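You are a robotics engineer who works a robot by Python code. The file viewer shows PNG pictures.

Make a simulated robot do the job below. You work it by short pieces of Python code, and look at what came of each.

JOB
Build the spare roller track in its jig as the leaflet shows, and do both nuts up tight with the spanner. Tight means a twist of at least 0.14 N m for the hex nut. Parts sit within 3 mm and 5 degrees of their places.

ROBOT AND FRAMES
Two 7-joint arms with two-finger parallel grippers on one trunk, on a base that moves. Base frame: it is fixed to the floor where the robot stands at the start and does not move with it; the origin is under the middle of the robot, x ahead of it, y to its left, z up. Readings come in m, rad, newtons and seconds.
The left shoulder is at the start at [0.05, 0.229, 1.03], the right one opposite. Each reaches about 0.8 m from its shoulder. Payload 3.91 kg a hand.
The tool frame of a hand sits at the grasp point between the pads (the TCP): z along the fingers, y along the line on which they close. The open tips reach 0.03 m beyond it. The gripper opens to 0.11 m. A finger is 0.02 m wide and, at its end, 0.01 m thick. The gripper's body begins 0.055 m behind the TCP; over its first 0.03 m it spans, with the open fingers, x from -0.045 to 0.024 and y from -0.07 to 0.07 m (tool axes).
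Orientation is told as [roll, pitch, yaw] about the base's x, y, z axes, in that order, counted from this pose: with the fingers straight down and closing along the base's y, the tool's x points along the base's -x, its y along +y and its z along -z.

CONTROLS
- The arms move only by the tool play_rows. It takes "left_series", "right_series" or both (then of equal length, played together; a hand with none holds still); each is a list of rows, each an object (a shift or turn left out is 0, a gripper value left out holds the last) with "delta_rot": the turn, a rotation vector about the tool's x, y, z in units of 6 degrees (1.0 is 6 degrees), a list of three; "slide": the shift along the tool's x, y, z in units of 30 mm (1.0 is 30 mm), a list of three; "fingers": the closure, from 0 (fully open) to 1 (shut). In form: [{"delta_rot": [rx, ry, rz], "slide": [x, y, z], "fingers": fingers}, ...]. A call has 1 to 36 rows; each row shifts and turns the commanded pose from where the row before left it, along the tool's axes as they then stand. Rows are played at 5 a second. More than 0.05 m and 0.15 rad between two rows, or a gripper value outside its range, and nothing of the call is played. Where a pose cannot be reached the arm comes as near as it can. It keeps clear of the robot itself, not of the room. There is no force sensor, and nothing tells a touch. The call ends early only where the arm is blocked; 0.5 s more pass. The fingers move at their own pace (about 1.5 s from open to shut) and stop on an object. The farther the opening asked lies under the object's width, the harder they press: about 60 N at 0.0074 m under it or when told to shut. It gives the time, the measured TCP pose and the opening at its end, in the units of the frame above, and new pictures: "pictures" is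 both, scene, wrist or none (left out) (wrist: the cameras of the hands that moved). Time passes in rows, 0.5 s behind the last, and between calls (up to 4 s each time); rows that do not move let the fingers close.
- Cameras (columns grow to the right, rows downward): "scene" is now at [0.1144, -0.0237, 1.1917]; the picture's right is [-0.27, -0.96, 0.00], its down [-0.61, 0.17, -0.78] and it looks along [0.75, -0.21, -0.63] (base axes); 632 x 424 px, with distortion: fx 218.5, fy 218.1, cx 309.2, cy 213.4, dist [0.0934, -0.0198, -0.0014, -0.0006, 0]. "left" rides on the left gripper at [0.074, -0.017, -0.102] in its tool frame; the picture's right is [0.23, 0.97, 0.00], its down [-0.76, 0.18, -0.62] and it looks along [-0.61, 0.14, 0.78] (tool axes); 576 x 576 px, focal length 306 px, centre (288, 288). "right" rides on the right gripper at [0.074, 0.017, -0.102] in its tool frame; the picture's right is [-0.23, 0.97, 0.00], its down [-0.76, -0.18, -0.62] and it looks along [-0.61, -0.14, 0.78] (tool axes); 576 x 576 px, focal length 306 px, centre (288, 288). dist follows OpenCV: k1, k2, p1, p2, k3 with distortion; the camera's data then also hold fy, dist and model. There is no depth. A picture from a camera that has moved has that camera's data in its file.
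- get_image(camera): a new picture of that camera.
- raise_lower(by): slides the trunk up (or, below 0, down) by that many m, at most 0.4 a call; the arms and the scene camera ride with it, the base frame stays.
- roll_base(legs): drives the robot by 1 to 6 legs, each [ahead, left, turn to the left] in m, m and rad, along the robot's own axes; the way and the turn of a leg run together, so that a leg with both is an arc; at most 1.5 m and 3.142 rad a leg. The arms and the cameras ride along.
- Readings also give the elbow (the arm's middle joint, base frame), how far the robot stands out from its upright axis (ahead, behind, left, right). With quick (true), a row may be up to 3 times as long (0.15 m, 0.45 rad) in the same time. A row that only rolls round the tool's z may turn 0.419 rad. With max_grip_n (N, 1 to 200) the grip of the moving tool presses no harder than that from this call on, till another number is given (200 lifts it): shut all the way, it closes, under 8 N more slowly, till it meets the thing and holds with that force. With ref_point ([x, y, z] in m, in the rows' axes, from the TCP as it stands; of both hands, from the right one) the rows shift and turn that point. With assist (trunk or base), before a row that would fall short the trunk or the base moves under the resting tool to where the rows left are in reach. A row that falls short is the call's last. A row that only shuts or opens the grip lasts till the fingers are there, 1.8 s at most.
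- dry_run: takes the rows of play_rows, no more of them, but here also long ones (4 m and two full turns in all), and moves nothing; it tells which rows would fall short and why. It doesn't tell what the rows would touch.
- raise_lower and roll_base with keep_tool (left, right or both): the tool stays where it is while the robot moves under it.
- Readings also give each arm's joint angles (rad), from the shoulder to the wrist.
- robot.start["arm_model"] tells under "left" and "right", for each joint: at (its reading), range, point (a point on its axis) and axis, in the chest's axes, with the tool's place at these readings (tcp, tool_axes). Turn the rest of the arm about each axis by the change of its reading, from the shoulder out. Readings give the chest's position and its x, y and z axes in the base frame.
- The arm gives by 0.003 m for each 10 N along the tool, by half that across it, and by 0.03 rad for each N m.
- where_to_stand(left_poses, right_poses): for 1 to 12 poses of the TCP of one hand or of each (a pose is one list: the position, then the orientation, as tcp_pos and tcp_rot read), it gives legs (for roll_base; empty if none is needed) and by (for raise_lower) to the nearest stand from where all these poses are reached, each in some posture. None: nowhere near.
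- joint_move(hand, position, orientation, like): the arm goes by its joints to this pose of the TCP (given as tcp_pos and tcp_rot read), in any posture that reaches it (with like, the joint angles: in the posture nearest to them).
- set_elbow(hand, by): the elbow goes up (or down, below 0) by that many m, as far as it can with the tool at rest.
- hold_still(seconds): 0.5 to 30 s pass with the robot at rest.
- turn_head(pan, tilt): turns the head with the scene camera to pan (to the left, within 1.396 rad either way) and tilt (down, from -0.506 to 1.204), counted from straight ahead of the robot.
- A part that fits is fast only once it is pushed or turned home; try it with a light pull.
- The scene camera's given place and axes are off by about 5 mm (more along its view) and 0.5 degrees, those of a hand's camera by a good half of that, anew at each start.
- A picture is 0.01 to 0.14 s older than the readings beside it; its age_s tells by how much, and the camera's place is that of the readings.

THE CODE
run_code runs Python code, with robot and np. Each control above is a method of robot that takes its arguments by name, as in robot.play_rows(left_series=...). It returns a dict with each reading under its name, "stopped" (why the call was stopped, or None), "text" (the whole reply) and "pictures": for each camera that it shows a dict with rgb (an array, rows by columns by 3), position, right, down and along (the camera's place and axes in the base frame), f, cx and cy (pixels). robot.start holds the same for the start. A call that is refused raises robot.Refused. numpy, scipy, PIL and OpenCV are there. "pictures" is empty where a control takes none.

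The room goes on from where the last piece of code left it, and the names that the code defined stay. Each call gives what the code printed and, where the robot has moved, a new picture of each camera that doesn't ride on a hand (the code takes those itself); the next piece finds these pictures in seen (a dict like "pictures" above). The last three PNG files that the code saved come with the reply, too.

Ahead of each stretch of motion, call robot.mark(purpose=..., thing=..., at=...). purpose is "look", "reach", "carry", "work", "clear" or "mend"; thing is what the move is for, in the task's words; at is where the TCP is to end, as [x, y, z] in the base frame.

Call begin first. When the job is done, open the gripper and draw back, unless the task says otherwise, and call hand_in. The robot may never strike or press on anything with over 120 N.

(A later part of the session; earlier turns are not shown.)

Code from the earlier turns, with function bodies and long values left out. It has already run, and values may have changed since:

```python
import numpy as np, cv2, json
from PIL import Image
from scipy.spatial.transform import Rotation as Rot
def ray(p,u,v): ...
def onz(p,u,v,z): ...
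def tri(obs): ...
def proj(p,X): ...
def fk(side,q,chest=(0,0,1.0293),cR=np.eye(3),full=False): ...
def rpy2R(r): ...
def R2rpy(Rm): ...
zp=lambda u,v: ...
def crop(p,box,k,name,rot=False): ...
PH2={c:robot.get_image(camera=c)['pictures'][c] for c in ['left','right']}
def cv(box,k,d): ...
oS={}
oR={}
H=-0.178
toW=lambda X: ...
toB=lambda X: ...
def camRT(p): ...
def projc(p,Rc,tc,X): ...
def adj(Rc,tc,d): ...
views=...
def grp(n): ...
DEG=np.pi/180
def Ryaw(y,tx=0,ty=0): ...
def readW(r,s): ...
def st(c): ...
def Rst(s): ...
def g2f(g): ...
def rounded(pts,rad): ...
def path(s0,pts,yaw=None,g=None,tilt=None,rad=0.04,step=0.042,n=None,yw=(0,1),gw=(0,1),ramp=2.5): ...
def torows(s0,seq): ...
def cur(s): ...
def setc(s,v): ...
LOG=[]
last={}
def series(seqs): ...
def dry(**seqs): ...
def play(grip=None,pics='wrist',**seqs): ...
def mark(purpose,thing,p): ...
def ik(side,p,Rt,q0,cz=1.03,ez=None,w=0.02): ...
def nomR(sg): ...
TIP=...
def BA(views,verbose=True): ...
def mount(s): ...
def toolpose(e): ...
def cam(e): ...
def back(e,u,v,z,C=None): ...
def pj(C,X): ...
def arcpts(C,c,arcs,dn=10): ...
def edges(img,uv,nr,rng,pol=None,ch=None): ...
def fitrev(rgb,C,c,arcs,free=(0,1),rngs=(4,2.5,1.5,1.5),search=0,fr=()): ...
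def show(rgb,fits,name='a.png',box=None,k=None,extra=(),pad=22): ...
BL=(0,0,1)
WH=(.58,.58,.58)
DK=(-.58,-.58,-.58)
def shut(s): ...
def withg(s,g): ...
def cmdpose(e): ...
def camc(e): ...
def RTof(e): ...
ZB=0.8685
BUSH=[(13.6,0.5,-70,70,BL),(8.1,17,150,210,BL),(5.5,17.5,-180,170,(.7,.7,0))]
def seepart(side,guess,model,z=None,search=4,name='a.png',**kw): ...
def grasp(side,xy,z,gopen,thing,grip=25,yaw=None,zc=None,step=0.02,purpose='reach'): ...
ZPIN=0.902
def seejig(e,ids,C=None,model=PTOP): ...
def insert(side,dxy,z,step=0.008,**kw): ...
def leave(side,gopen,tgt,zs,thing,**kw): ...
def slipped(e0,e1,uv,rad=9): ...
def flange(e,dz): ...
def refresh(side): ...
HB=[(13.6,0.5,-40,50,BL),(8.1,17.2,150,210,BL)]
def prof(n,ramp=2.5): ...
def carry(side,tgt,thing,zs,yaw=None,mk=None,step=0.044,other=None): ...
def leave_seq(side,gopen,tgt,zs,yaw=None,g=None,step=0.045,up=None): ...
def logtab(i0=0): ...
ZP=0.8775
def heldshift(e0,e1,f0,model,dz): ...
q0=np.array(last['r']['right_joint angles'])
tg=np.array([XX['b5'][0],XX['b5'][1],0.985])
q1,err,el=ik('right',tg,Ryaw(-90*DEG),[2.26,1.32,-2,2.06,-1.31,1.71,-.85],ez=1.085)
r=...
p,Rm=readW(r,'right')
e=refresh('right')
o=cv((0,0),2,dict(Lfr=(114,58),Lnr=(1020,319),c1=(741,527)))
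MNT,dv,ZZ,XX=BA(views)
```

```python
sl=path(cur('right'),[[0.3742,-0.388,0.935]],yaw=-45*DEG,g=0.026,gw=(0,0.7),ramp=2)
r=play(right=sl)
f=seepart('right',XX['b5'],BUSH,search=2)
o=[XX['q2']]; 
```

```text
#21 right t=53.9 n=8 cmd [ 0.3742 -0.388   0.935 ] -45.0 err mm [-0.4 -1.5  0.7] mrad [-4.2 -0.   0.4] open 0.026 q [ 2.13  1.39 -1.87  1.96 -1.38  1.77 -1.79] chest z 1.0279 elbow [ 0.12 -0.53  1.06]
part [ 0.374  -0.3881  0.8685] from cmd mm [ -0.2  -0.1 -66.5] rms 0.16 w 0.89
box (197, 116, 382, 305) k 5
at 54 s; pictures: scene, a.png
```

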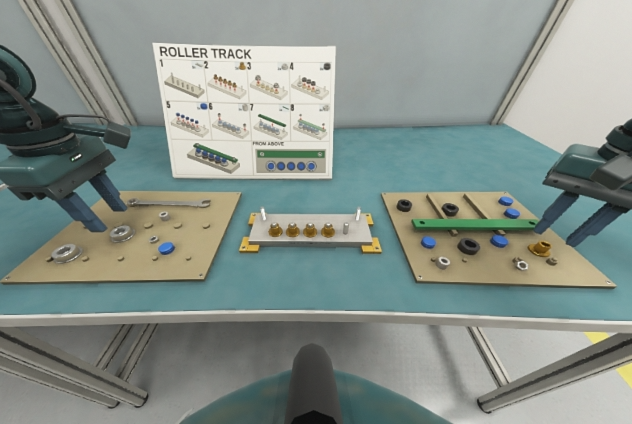

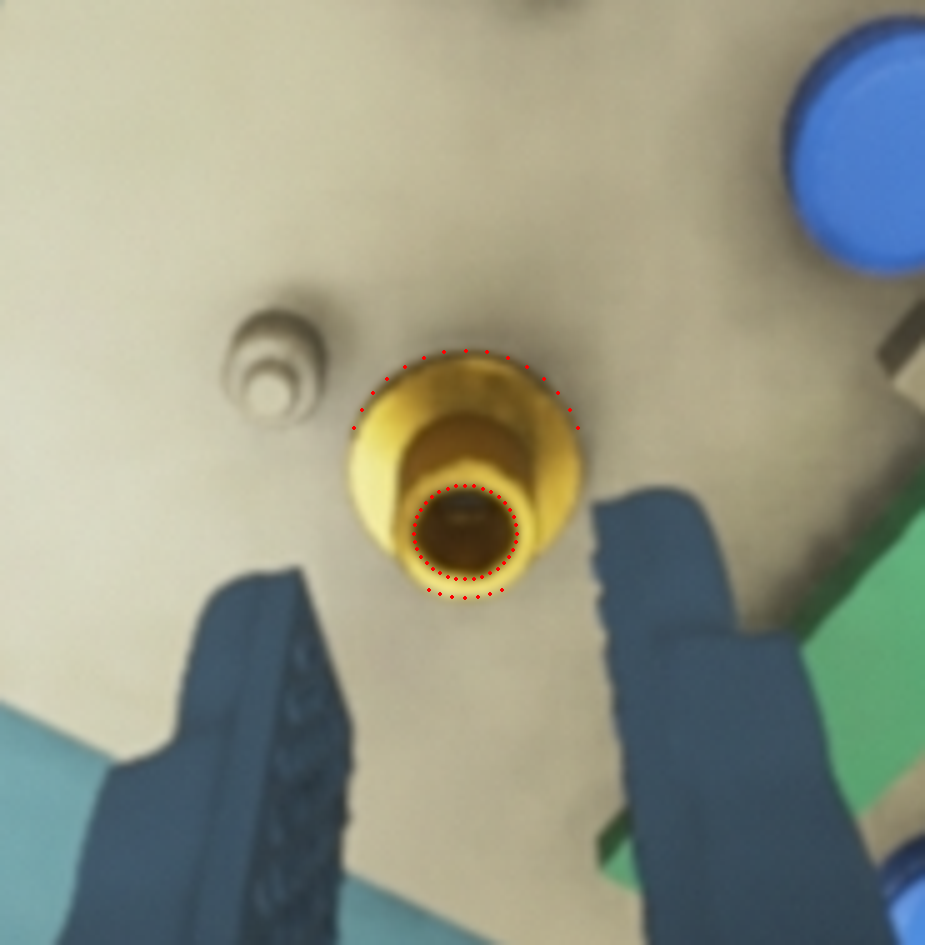

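```python
TIP['right']+=[((1,-1),0.026,(257.4,229.4)),((-1,-1),0.026,(268.0,261.6)),((1,1),0.026,(315.4,216.6))]
o=cv((197,116),5,dict(b5=(466,531),q2=(268,393)))
views.append(dict(cam='right',p=LOG[21]['pic'],obs=o,s=0.4,RT=RTof(LOG[21])))
MNT,dv,ZZ,XX=BA(views,verbose=False); print(MNT['right']*1e3,MNT['left']*1e3)
PINS={i:XX['p%d'%i][:2].copy() for i in range(1,6)}
f=seepart('right',XX['b5'],BUSH,search=2,name=None)
r=grasp('right',f['c'][:2],0.9072,0.025,'brass bush')
assert 0.014<last['right']['open']<0.017
dz=0.9072-ZB; eg=last['right']
fg=fitrev(eg['pic']['rgb'],camc(eg),eg['cmd'][:3]-[0,0,dz],HB,rngs=(4,2,1.5)); off=fg['c']-eg['cmd'][:3]; print(off)
off=Rot.from_euler('z',-45*DEG).apply(off)
r=carry('right',[PINS[5][0]-off[0],PINS[5][1]-off[1],ZPIN+0.005+dz],'brass bush',0.965,yaw=-90*DEG)
e=last['right']; fh=seepart('right',e['cmd'][:2]+off[:2],HB,z=e['cmd'][2]-dz,name=None,search=0,rngs=(2,1.5))
PT2=[(3.25,24.5,-180,170),(4.65,22.9,100,260)]
fs,dj=seejig(e,[4,3],model=PT2); show(e['pic']['rgb'],[fh]+fs,pad=50)
print('correction',(PINS[5]+dj-fh['c'][:2])*1e3)
```

```text
[-0.4319  0.4888  1.3192  1.2521 -5.1886  0.5112] [-1.8844 -0.1219  0.3222 -1.5549 -6.7076 -2.1243]
part [ 0.374  -0.3882  0.8685] from cmd mm [ -0.2  -0.2 -66.5] rms 0.17 w 0.89
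#22 right t=55.5 n=3 cmd [ 0.374  -0.3882  0.9072] -45.0 err mm [ 0.2 -0.7 -0.4] mrad [-2.1  0.7 -3.6] open 0.0151 q [ 2.08  1.41 -1.89  1.98 -1.43  1.7  -1.79] chest z 1.0279 elbow [ 0.11 -0.53  1.06]
[ 0.0002 -0.0001 -0.0387]
#23 right t=58.4 n=13 cmd [ 0.4098 -0.0672  0.9457] -90.0 err mm [ 0.6 -0.3  0.8] mrad [4.  3.  3.8] open 0.0151 q [ 2.07  0.45 -1.83  1.81 -1.14  1.44 -0.31] chest z 1.031 elbow [ 0.3  -0.35  1.17]
part [ 0.4097 -0.0674  0.907 ] from cmd mm [ -0.1  -0.2 -38.7] rms 0.14 w 0.88
 pin 4 [-1.46  0.47] 0.19
 pin 3 [-1.45 -0.02] 0.31
box (190, 16, 358, 314) k 3
correction [-1.2653  0.2529]
at 58 s; pictures: scene, a.png
```

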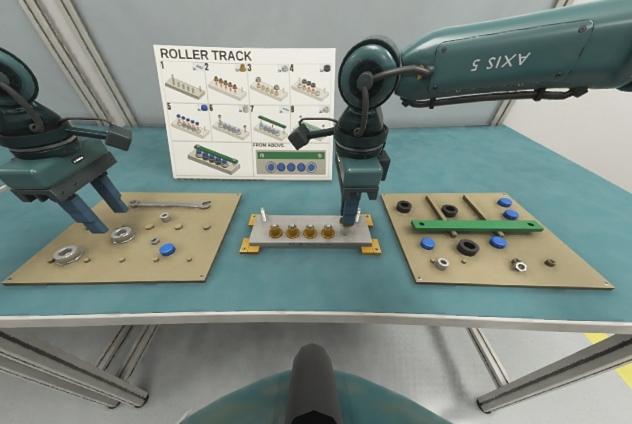

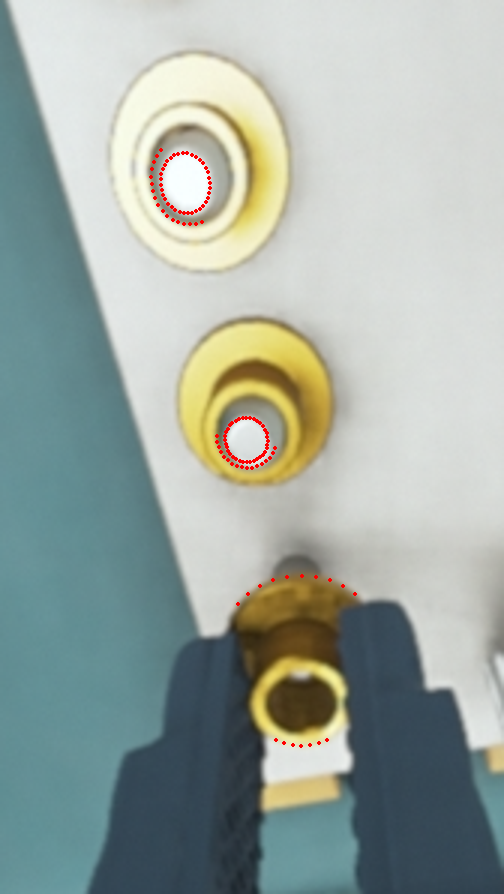

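```python
eh=last['right']
r=insert('right',[-0.0012,0.0004],ZP+dz)
d=heldshift(eh,last['right'],fh,HB[:1],dz); seejig(last['right'],[4,3],model=PT2)
crop(last['right']['pic'],(150,30,450,320),3,'b.png')
assert np.abs(d).max()<0.9 and not r['stopped']
r=leave('right',0.028,[XX['k2'][0]-0.001,XX['k2'][1],0.94],0.965,'black roller',g=0.042)
crop(last['right']['pic'],(100,0,476,340),3.5,'a.png')
```

```text
#24 right t=60.0 n=6 cmd [ 0.4086 -0.0668  0.9162] -90.0 err mm [ 1.4 -0.4  0.9] mrad [4.  1.  3.8] open 0.0151 q [ 2.04  0.45 -1.88  1.84 -1.18  1.38 -0.29] chest z 1.0312 elbow [ 0.31 -0.35  1.16]
shift in hand mm [0.1 0.  0. ] w 0.95
 pin 4 [-1.25  1.05] 0.24
 pin 3 [-1.25  0.45] 0.3
#25 right t=63.1 n=11 cmd [ 0.4764 -0.2938  0.94  ] -90.0 err mm [ 1.  -0.8  0.6] mrad [2.  1.  4.8] open 0.0415 q [ 2.06  0.92 -1.94  1.65 -1.28  1.58 -0.91] chest z 1.0312 elbow [ 0.23 -0.47  1.12]
at 63 s; pictures: scene, b.png, a.png
```

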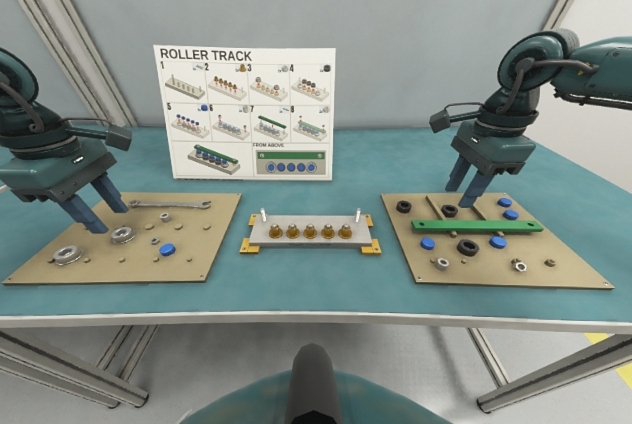

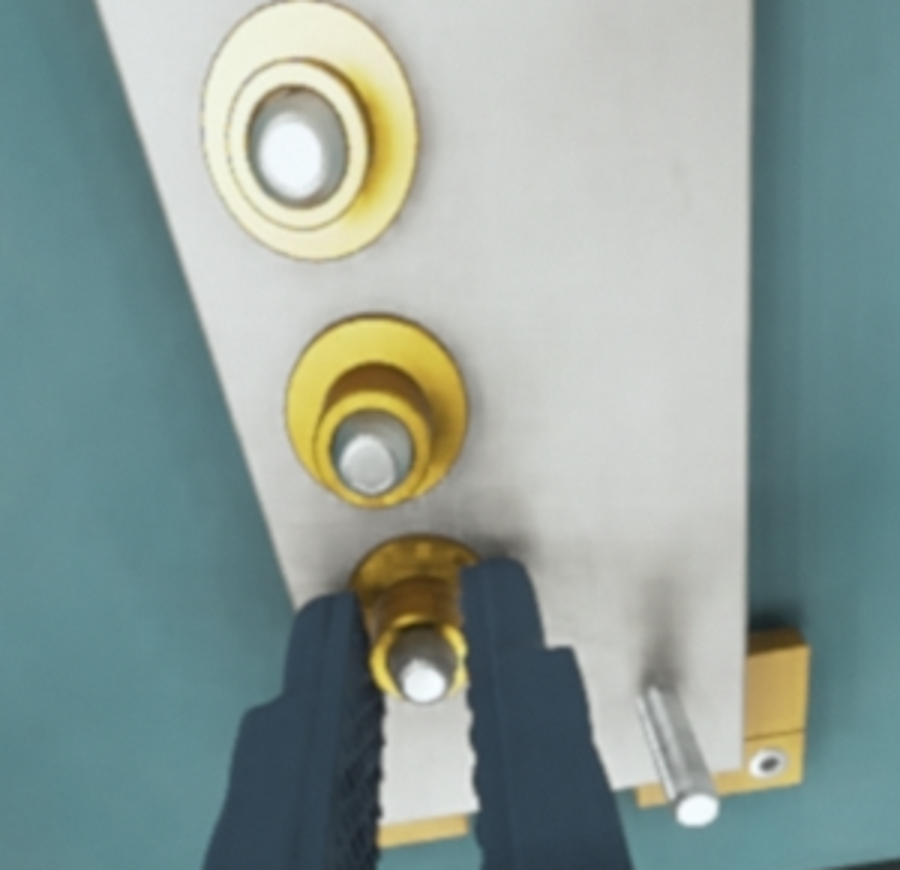

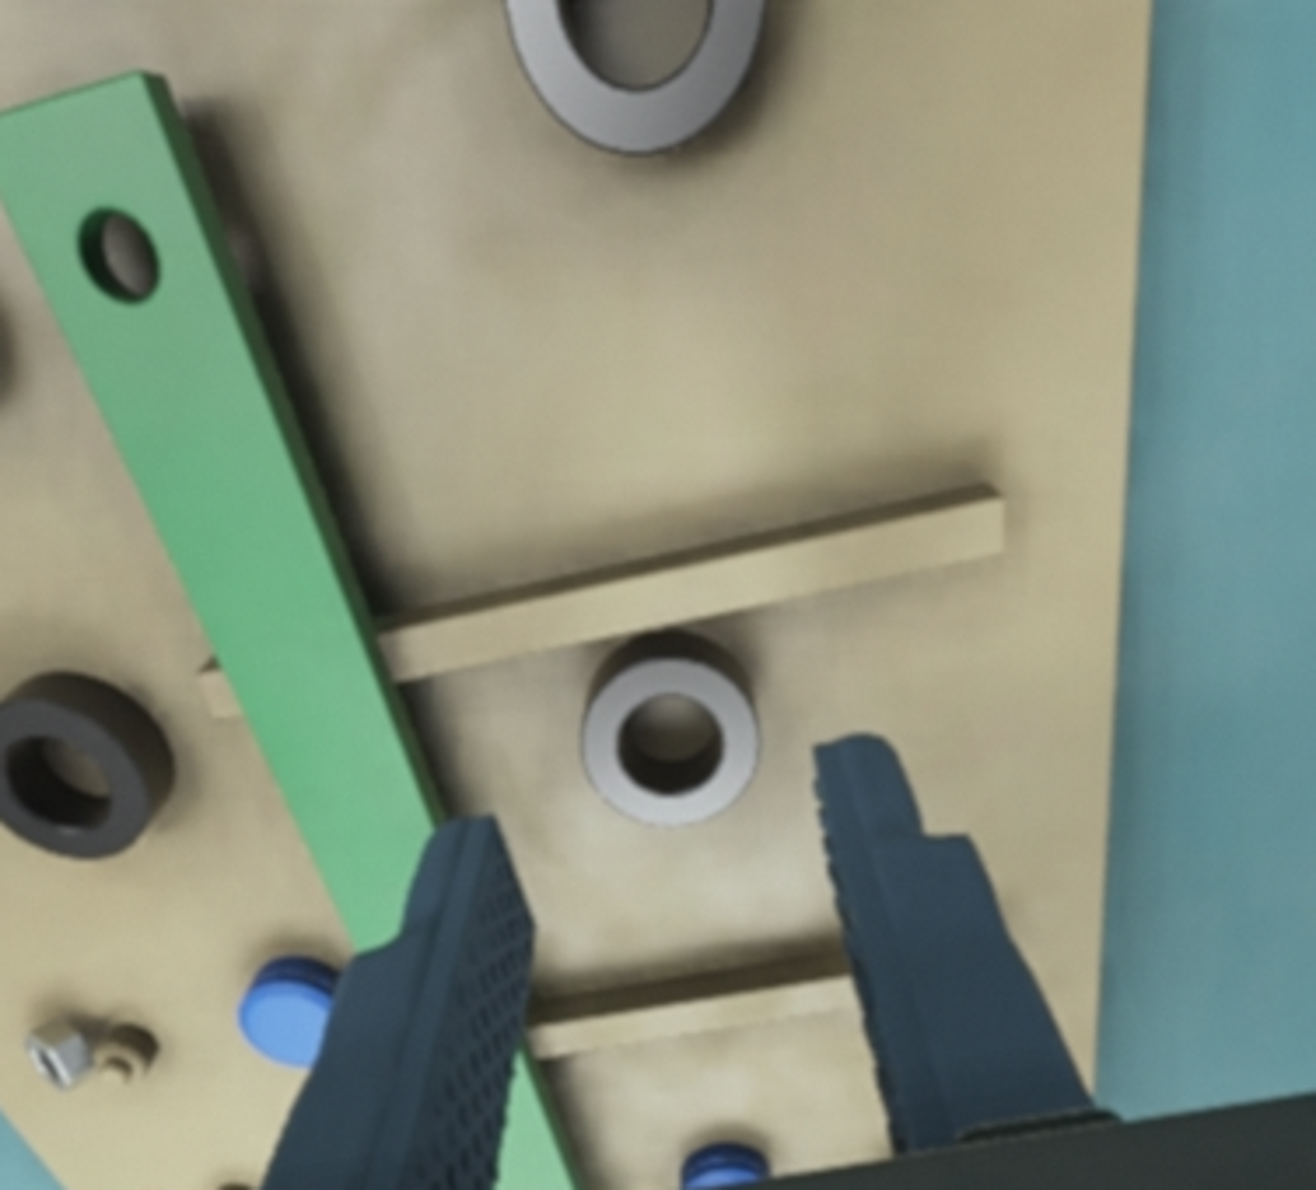

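```python
e=refresh('left')
FL=[(17.3,0.5,-80,80),(14.3,13,100,260,DK),(8.6,13,-100,100,WH),(14.3,12.7,-60,60,DK)]
f=seepart('left',XX['f2'],FL,search=3,name=None,fr=[(0,0),((1,3),0),(2,0),((1,2,3),1)]); print([np.round(a[:2],2) for a in f['arcs']]); show(e['pic']['rgb'],[f],'a.png',pad=40,k=7)
e=refresh('right')
KR=[(14.3,12,100,260),(8.6,12,-180,170,WH),(14.3,12,-80,80,DK),(14.3,0,-80,-40,WH),(14.3,0,40,80,WH)]
fk_=seepart('right',XX['k2'],KR,search=3,name=None,fr=[((0,2,3,4),0),(1,0),((0,1,2),1)]); print([np.round(a[:2],2) for a in fk_['arcs']]); show(e['pic']['rgb'],[fk_],'b.png',pad=40,k=7)
print(back(last['left'],170+400/5,100+680/5,ZB+0.004,camc(last['left'])))
for nm,(u,v) in dict(a=(510,590),b=(680,632),c=(843,672),d=(1002,708),e=(681,320),f=(868,372),g=(1047,421),h=(333,548)).items():
    Rc,tc=adj(*camRT(PH2['left']),MNT['left']); print(nm,back(None,336+u/5,120+v/5,ZB+0.004,(Rc,tc)))
```

```text
#26 left rest err mm [-2.8 -1.  -1.2] [ 3.3 -2.  -3.5] age 0.019 0.032
part [0.4192 0.3512 0.8685] from cmd mm [  0.4   1.4 -71.5] rms 0.15 w 1.0
[array([17.03,  0.5 ]), array([14.38, 12.11]), array([ 8.37, 12.11]), array([14.38, 11.81])]
box (224, 139, 360, 279) k 7
#27 right rest err mm [1.5 0.  1.6] [0.6 2.1 2.9] age 0.017 0.017
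part [ 0.4773 -0.2923  0.8685] from cmd mm [  0.9   1.5 -71.5] rms 0.14 w 0.96
[array([13.83, 14.01]), array([ 8.55, 14.01]), array([13.83, 14.01]), array([13.83,  0.  ]), array([13.83,  0.  ])]
box (226, 144, 356, 275) k 7
[0.4412 0.3735 0.8725]
a [0.4411 0.2629 0.8725]
b [0.4424 0.3177 0.8725]
c [0.4437 0.3722 0.8725]
d [0.444  0.4266 0.8725]
e [0.3617 0.2646 0.8725]
f [0.3629 0.3193 0.8725]
g [0.3638 0.3736 0.8725]
h [0.4402 0.2082 0.8725]
at 63 s; pictures: a.png, b.png
```

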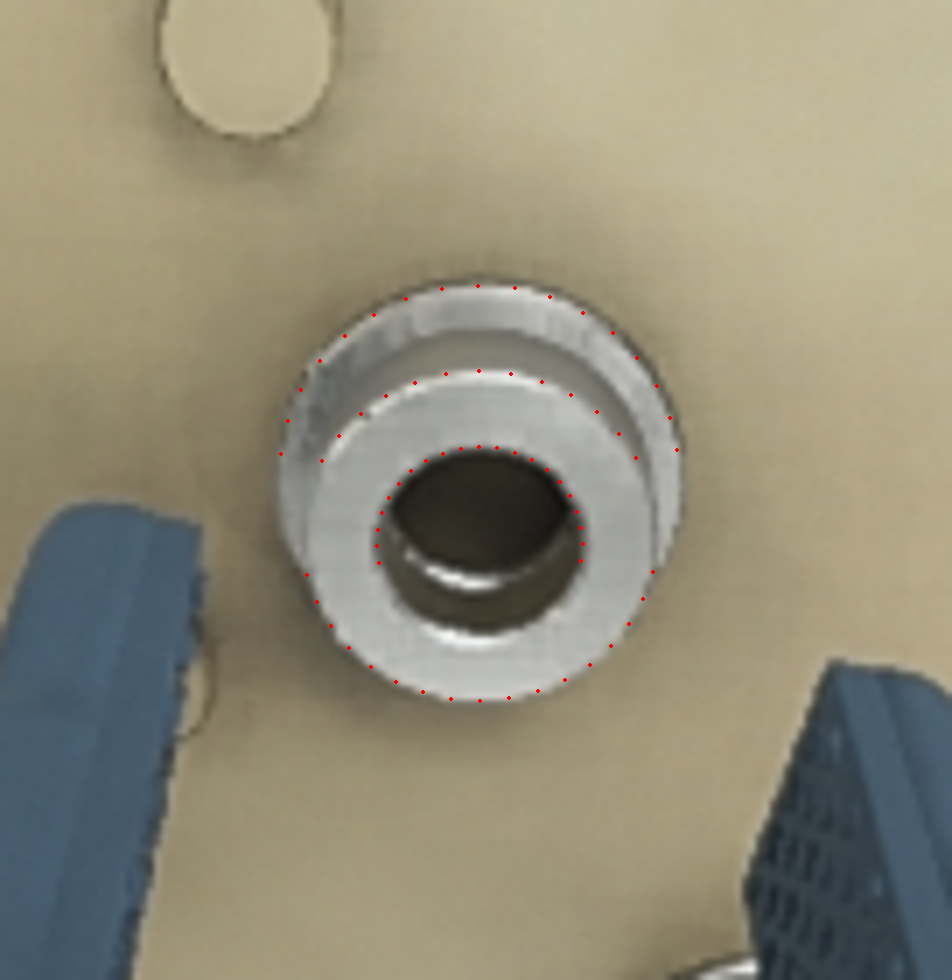

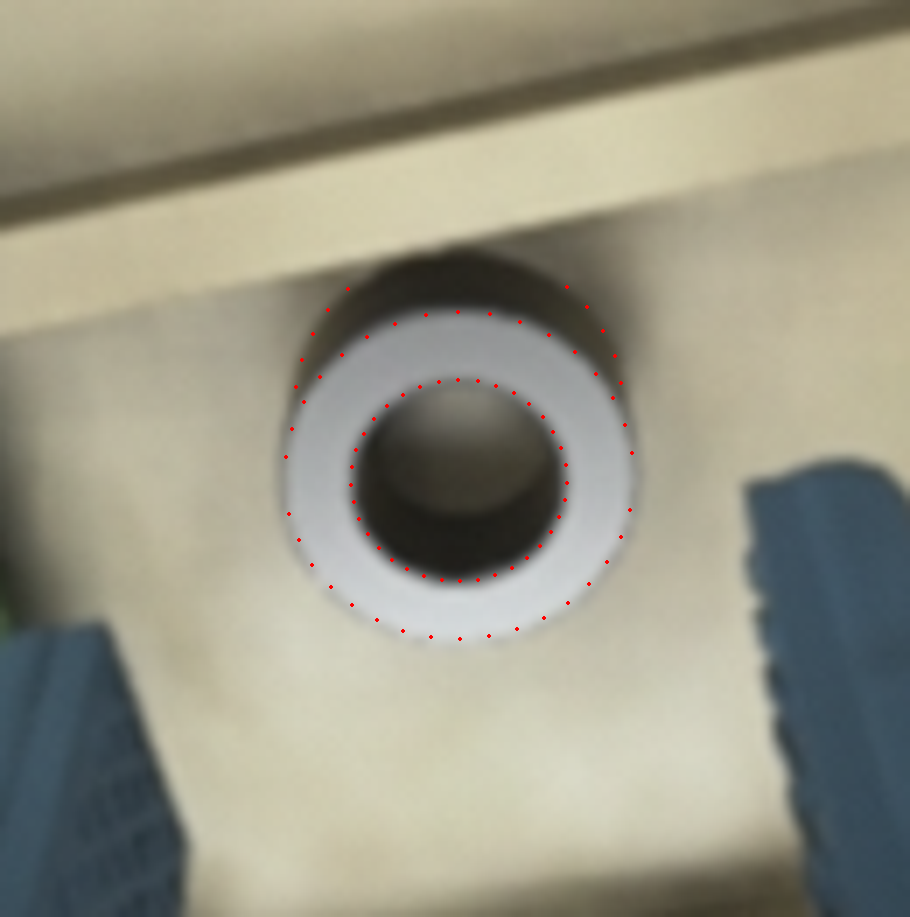

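```python
FL=[(17.0,2.0,-70,70,DK),(14.3,13,110,250,DK),(8.4,13,-100,100,WH),(14.3,12.7,-60,60,DK)]
f=seepart('left',XX['f2'],FL,search=3,name=None)
r=grasp('left',f['c'][:2],0.9032,0.037,'flanged roller')
assert 0.026<last['left']['open']<0.030
dz=0.9032-ZB; eg=last['left']
HF=[(17.0,2.0,-35,40,DK),(14.3,13,140,215,DK),(8.4,13,-100,100,WH),(14.3,12.7,-40,40,DK)]
fg=fitrev(eg['pic']['rgb'],camc(eg),eg['cmd'][:3]-[0,0,dz],HF,rngs=(3,2,1.5)); off=fg['c']-eg['cmd'][:3]; print(off); show(eg['pic']['rgb'],[fg],'b.png',k=6)
r=carry('left',[PINS[1][0]+0.001-off[0],PINS[1][1]-off[1],ZPIN+0.004+dz],'flanged roller',0.96)
e=last['left']; fh=seepart('left',e['cmd'][:2]+off[:2],HF,z=e['cmd'][2]-dz,name=None,search=0,rngs=(1.5,1.))
fs,dj=seejig(e,[2,3],model=PT2)
fb=seepart('left',PINS[1]+dj,[(13.6,0.5,-50,50,BL)],z=ZP,search=0,name=None)
show(e['pic']['rgb'],[fh,fb]+fs,pad=40,k=4)
print('correction',(PINS[1]+dj-fh['c'][:2])*1e3,(fb['c']-fh['c'])[:2]*1e3,'by grasp picture',(fb['c']-e['cmd'][:3]-off)[:2]*1e3)
```

```text
part [0.4193 0.3508 0.8685] from cmd mm [  0.6   1.  -71.5] rms 0.18 w 1.0
#28 left t=64.6 n=3 cmd [0.4193 0.3508 0.9032] 90.0 err mm [-1.6 -1.3 -0.5] mrad [ 4.  -2.  -1.8] open 0.028 q [ 2.13  1.2  -2.05  1.89 -1.37  1.56 -0.94] chest z 1.0312 elbow [0.16 0.51 1.09]
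[ 0.0002  0.0004 -0.0347]
box (250, 184, 335, 297) k 6
#29 left t=67.4 n=12 cmd [0.4131 0.0661 0.9407] 90.0 err mm [-2.   0.7  0. ] mrad [ 1.  -0.  -1.8] open 0.028 q [ 2.12  0.43 -1.9   1.8  -1.1   1.4  -0.33] chest z 1.0289 elbow [0.3  0.34 1.17]
part [0.4138 0.0664 0.906 ] from cmd mm [  0.7   0.4 -34.7] rms 0.14 w 0.65
 pin 2 [0.89 0.34] 0.41
 pin 3 [0.77 0.66] 0.54
part [0.4137 0.0675 0.8775] from cmd mm [  0.6   1.5 -63.2] rms 0.05 w 0.96
box (231, 33, 389, 315) k 4
correction [-0.5756  0.5512] [-0.0441  1.116 ] by grasp picture [0.3612 1.0649]
at 67 s; pictures: scene, b.png, a.png
```

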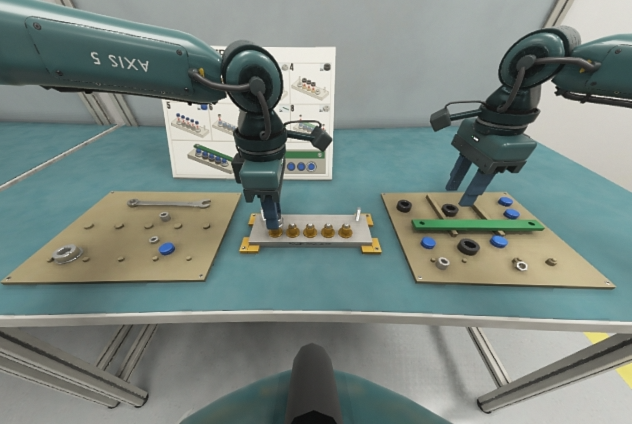

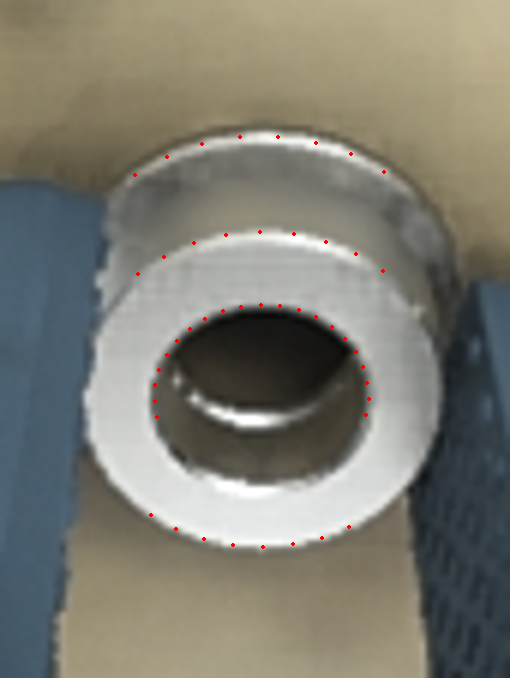

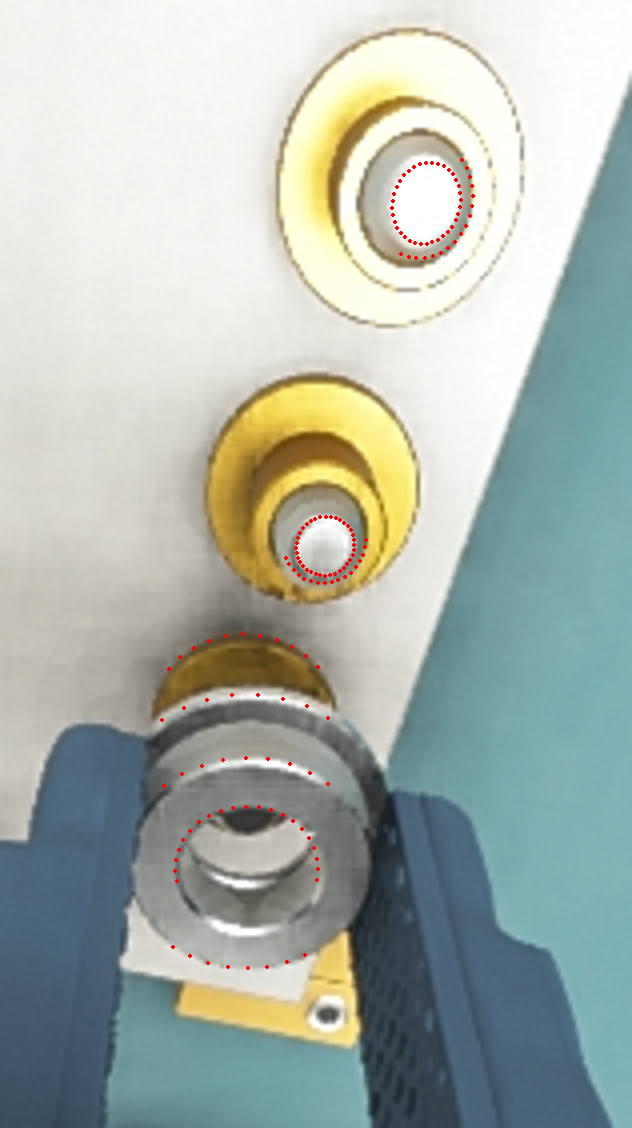

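```python
eh=last['left']
r=insert('left',[0.0,0.0008],ZP+0.0033+dz,step=0.007)
d=heldshift(eh,last['left'],fh,HF,dz); seejig(last['left'],[2,3],model=PT2)
crop(last['left']['pic'],(190,110,410,320),5,'b.png')
```

```text
#30 left t=68.7 n=6 cmd [0.4131 0.0669 0.9155] 90.0 err mm [-1.5  0.3  1.6] mrad [ 1.  -2.  -1.8] open 0.028 q [ 2.08  0.43 -1.92  1.83 -1.15  1.35 -0.31] chest z 1.0289 elbow [0.31 0.34 1.16]
shift in hand mm [-0.3 -0.2  0. ] w 0.83
 pin 2 [ 0.97 -0.2 ] 0.46
 pin 3 [0.84 0.31] 0.47
at 69 s; pictures: scene, b.png
```

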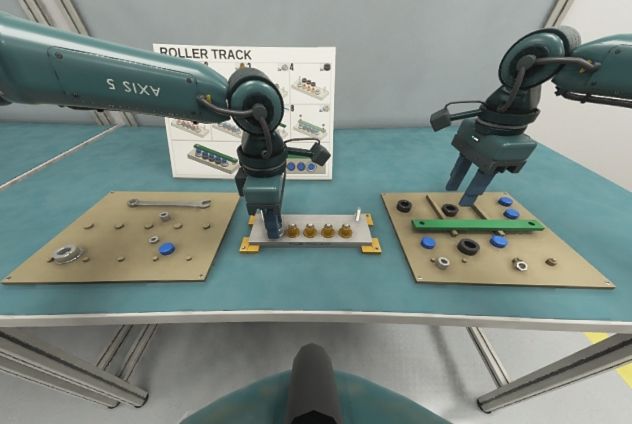

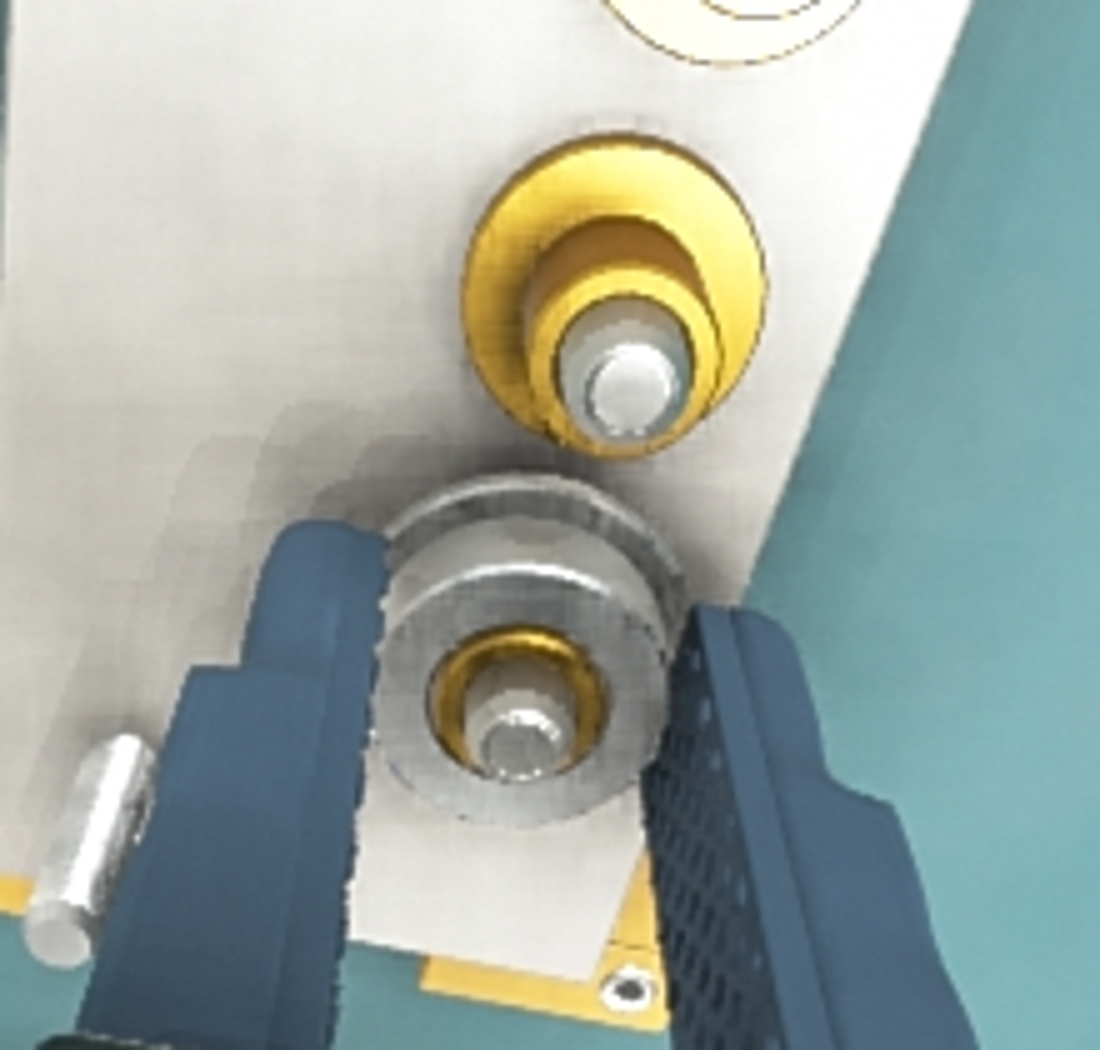

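```python
tg=[XX['f1'][0]+0.002,XX['f1'][1]+0.001,0.94]
sq=leave_seq('left',0.039,tg,0.965,g=0.041); t=dry(left=sq+[np.array([*tg[:2],0.903,*sq[-1][3:]])]); print(t); assert t.startswith('every')
r=leave('left',0.039,tg,0.965,'flanged roller',g=0.041)
f=seepart('left',XX['f1'],FL,search=4)
```

```text
every row is in reach
#31 left t=72.0 n=14 cmd [0.3752 0.4087 0.94  ] 90.0 err mm [-1.2  1.3  0.4] mrad [-2.   3.   3.2] open 0.041 q [ 2.24  1.42 -1.98  1.92 -1.39  1.78 -1.07] chest z 1.0316 elbow [0.11 0.53 1.07]
part [0.3757 0.4088 0.8685] from cmd mm [  0.6   0.1 -71.5] rms 0.17 w 0.98
box (194, 108, 389, 308) k 5
at 72 s; pictures: scene, a.png
```

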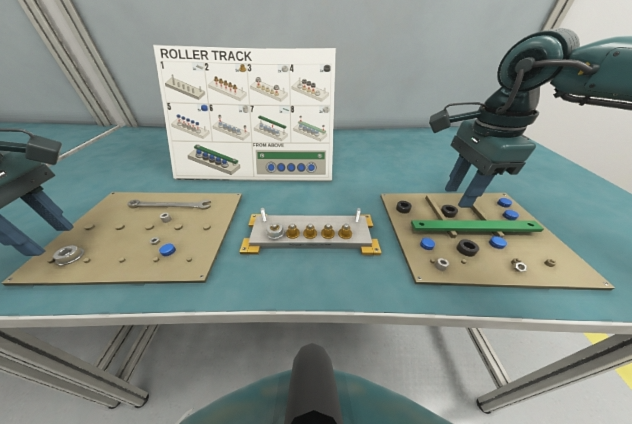

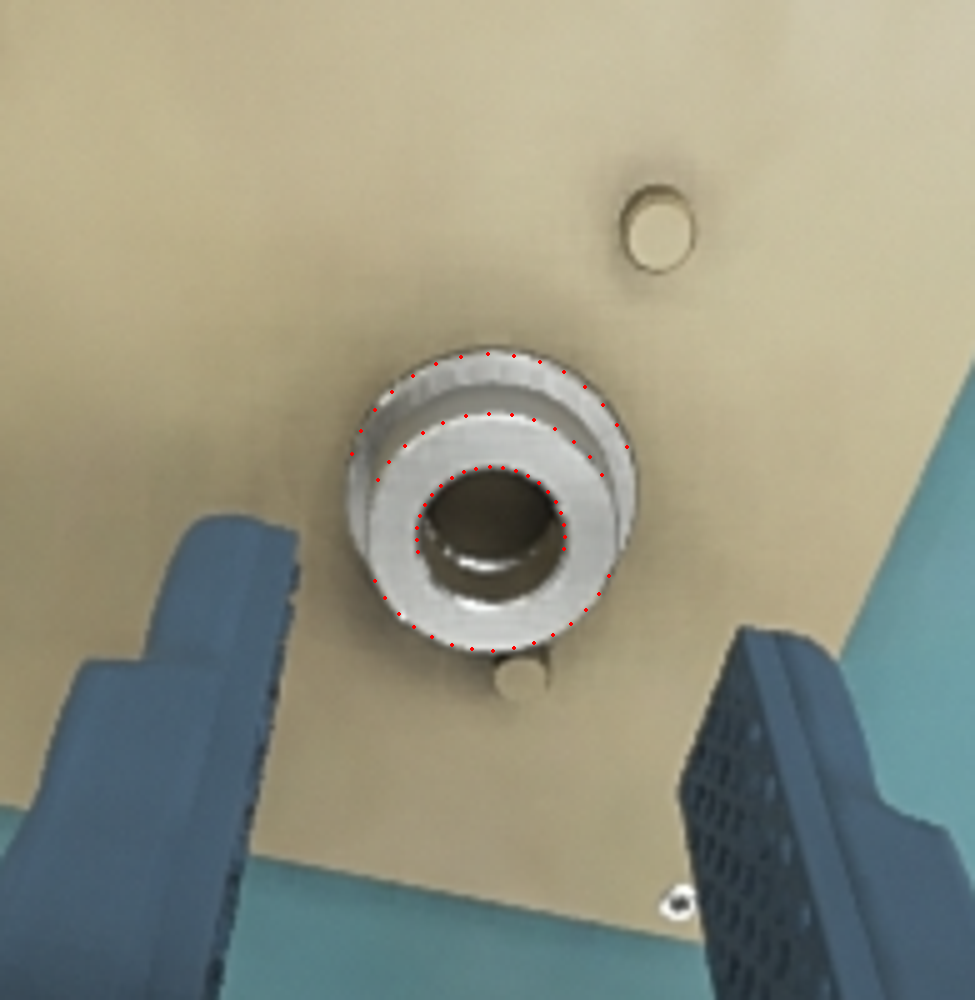

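```python
r=grasp('left',f['c'][:2],0.9035,0.037,'flanged roller')
assert 0.026<last['left']['open']<0.030
dz=0.9035-ZB; eg=last['left']
fg=fitrev(eg['pic']['rgb'],camc(eg),eg['cmd'][:3]-[0,0,dz],HF,rngs=(3,2,1.5)); off=fg['c']-eg['cmd'][:3]; print(off); show(eg['pic']['rgb'],[fg],'b.png',k=6)
r=carry('left',[PINS[5][0]+0.001-off[0],PINS[5][1]-off[1],ZPIN+0.004+dz],'flanged roller',0.96,step=0.047)
e=last['left']; fh=seepart('left',e['cmd'][:2]+off[:2],HF,z=e['cmd'][2]-dz,name=None,search=0,rngs=(1.5,1.))
fb=seepart('left',PINS[5],[(13.6,0.5,-50,50,BL)],z=ZP,search=2,name=None)
show(e['pic']['rgb'],[fh,fb],pad=70,k=5)
print('correction',(fb['c']-fh['c'])[:2]*1e3,'by grasp picture',(fb['c']-e['cmd'][:3]-off)[:2]*1e3)
```

```text
#32 left t=73.6 n=3 cmd [0.3757 0.4088 0.9035] 90.0 err mm [-1.6  0.2 -0.7] mrad [-2.   3.  -2.8] open 0.0273 q [ 2.16  1.44 -2.01  1.94 -1.44  1.69 -1.08] chest z 1.0316 elbow [0.11 0.53 1.06]
[ 0.0001  0.0001 -0.035 ]
box (250, 184, 335, 296) k 6
#33 left t=77.1 n=16 cmd [ 0.4107 -0.0675  0.941 ] 90.0 err mm [-0.7  1.   0.2] mrad [-2.   5.  -2.8] open 0.0273 q [ 2.06  0.03 -1.84  1.48 -1.04  1.4  -0.24] chest z 1.0309 elbow [0.33 0.22 1.17]
part [ 0.4113 -0.0673  0.906 ] from cmd mm [  0.6   0.1 -35. ] rms 0.22 w 0.71
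part [ 0.4101 -0.0667  0.8775] from cmd mm [ -0.6   0.7 -63.5] rms 0.07 w 0.99
box (201, 120, 382, 344) k 5
correction [-1.1883  0.597 ] by grasp picture [-0.7407  0.6457]
at 77 s; pictures: scene, b.png, a.png
```

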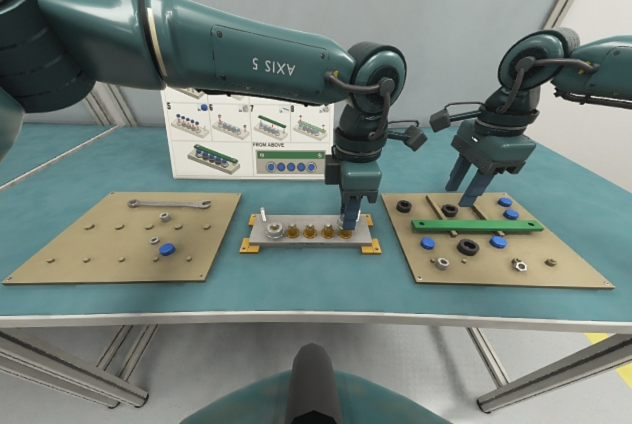

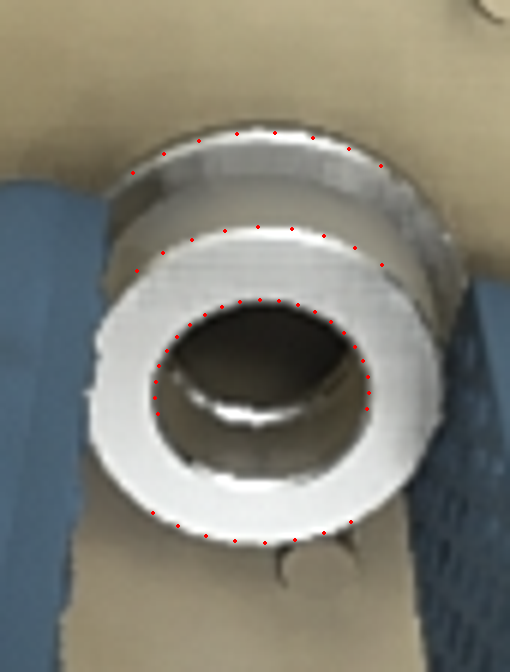

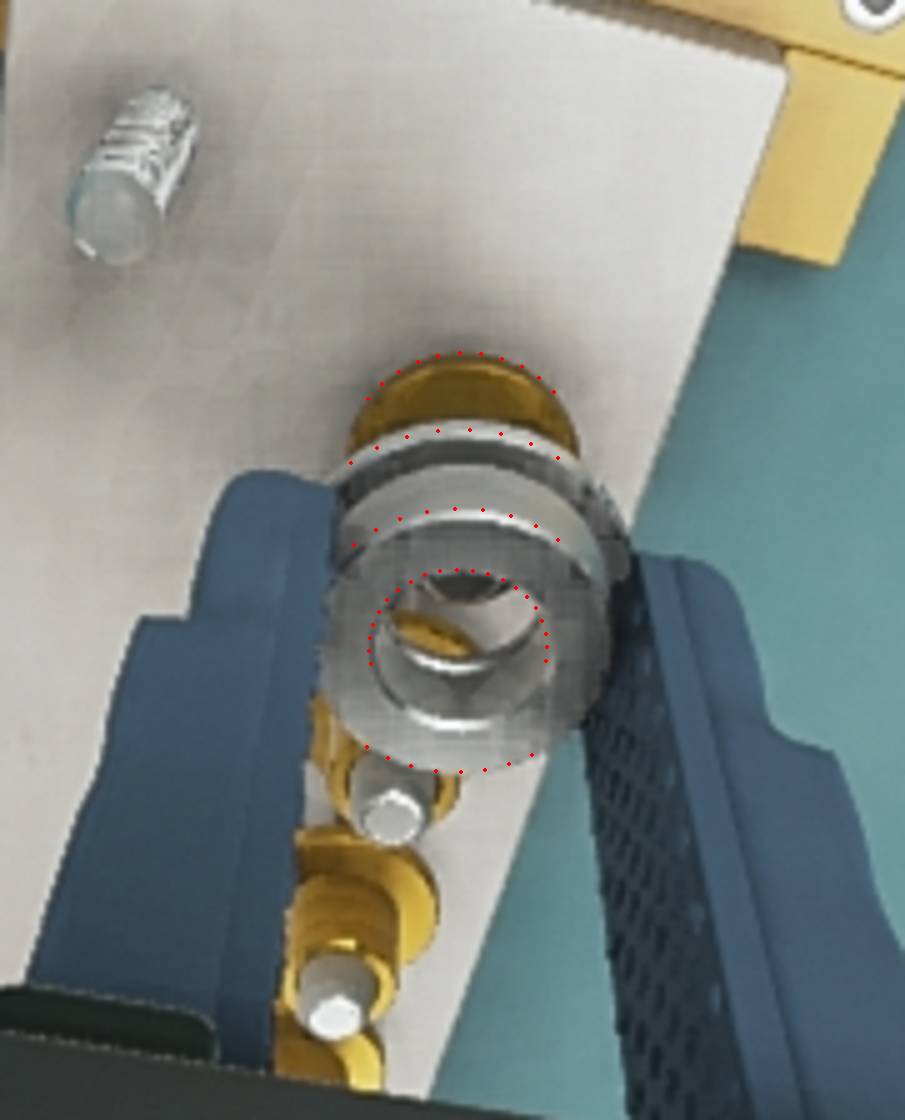

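```python
eh=last['left']
r=insert('left',[-0.0008,0.0004],ZP+0.0038+dz,step=0.007)
d=heldshift(eh,last['left'],fh,HF,dz)
crop(last['left']['pic'],(190,110,410,320),4,'b.png')
assert np.abs(d).max()<0.9 and not r['stopped'] and last['left']['p'][2]-cur('left')[2]<0.003
r=leave('left',0.039,[XX['c1'][0]+0.001,XX['c1'][1],0.935],0.965,'blue cap',g=0.033)
crop(last['left']['pic'],(170,100,450,340),5,'a.png')
```

```text
#34 left t=78.6 n=6 cmd [ 0.4099 -0.0671  0.9163] 90.0 err mm [-1.1 -0.3  2.3] mrad [-2.   3.  -2.8] open 0.0273 q [ 2.03  0.02 -1.86  1.5  -1.08  1.35 -0.22] chest z 1.0309 elbow [0.33 0.22 1.16]
shift in hand mm [-0.1  0.1  0. ] w 0.91
#35 left t=81.7 n=13 cmd [0.3798 0.253  0.935 ] 90.0 err mm [-1.6 -1.1 -0.9] mrad [-0.  -1.  -2.8] open 0.033 q [ 2.21  1.04 -2.    2.09 -1.24  1.54 -0.61] chest z 1.0307 elbow [0.19 0.49 1.13]
at 82 s; pictures: scene, b.png, a.png
```

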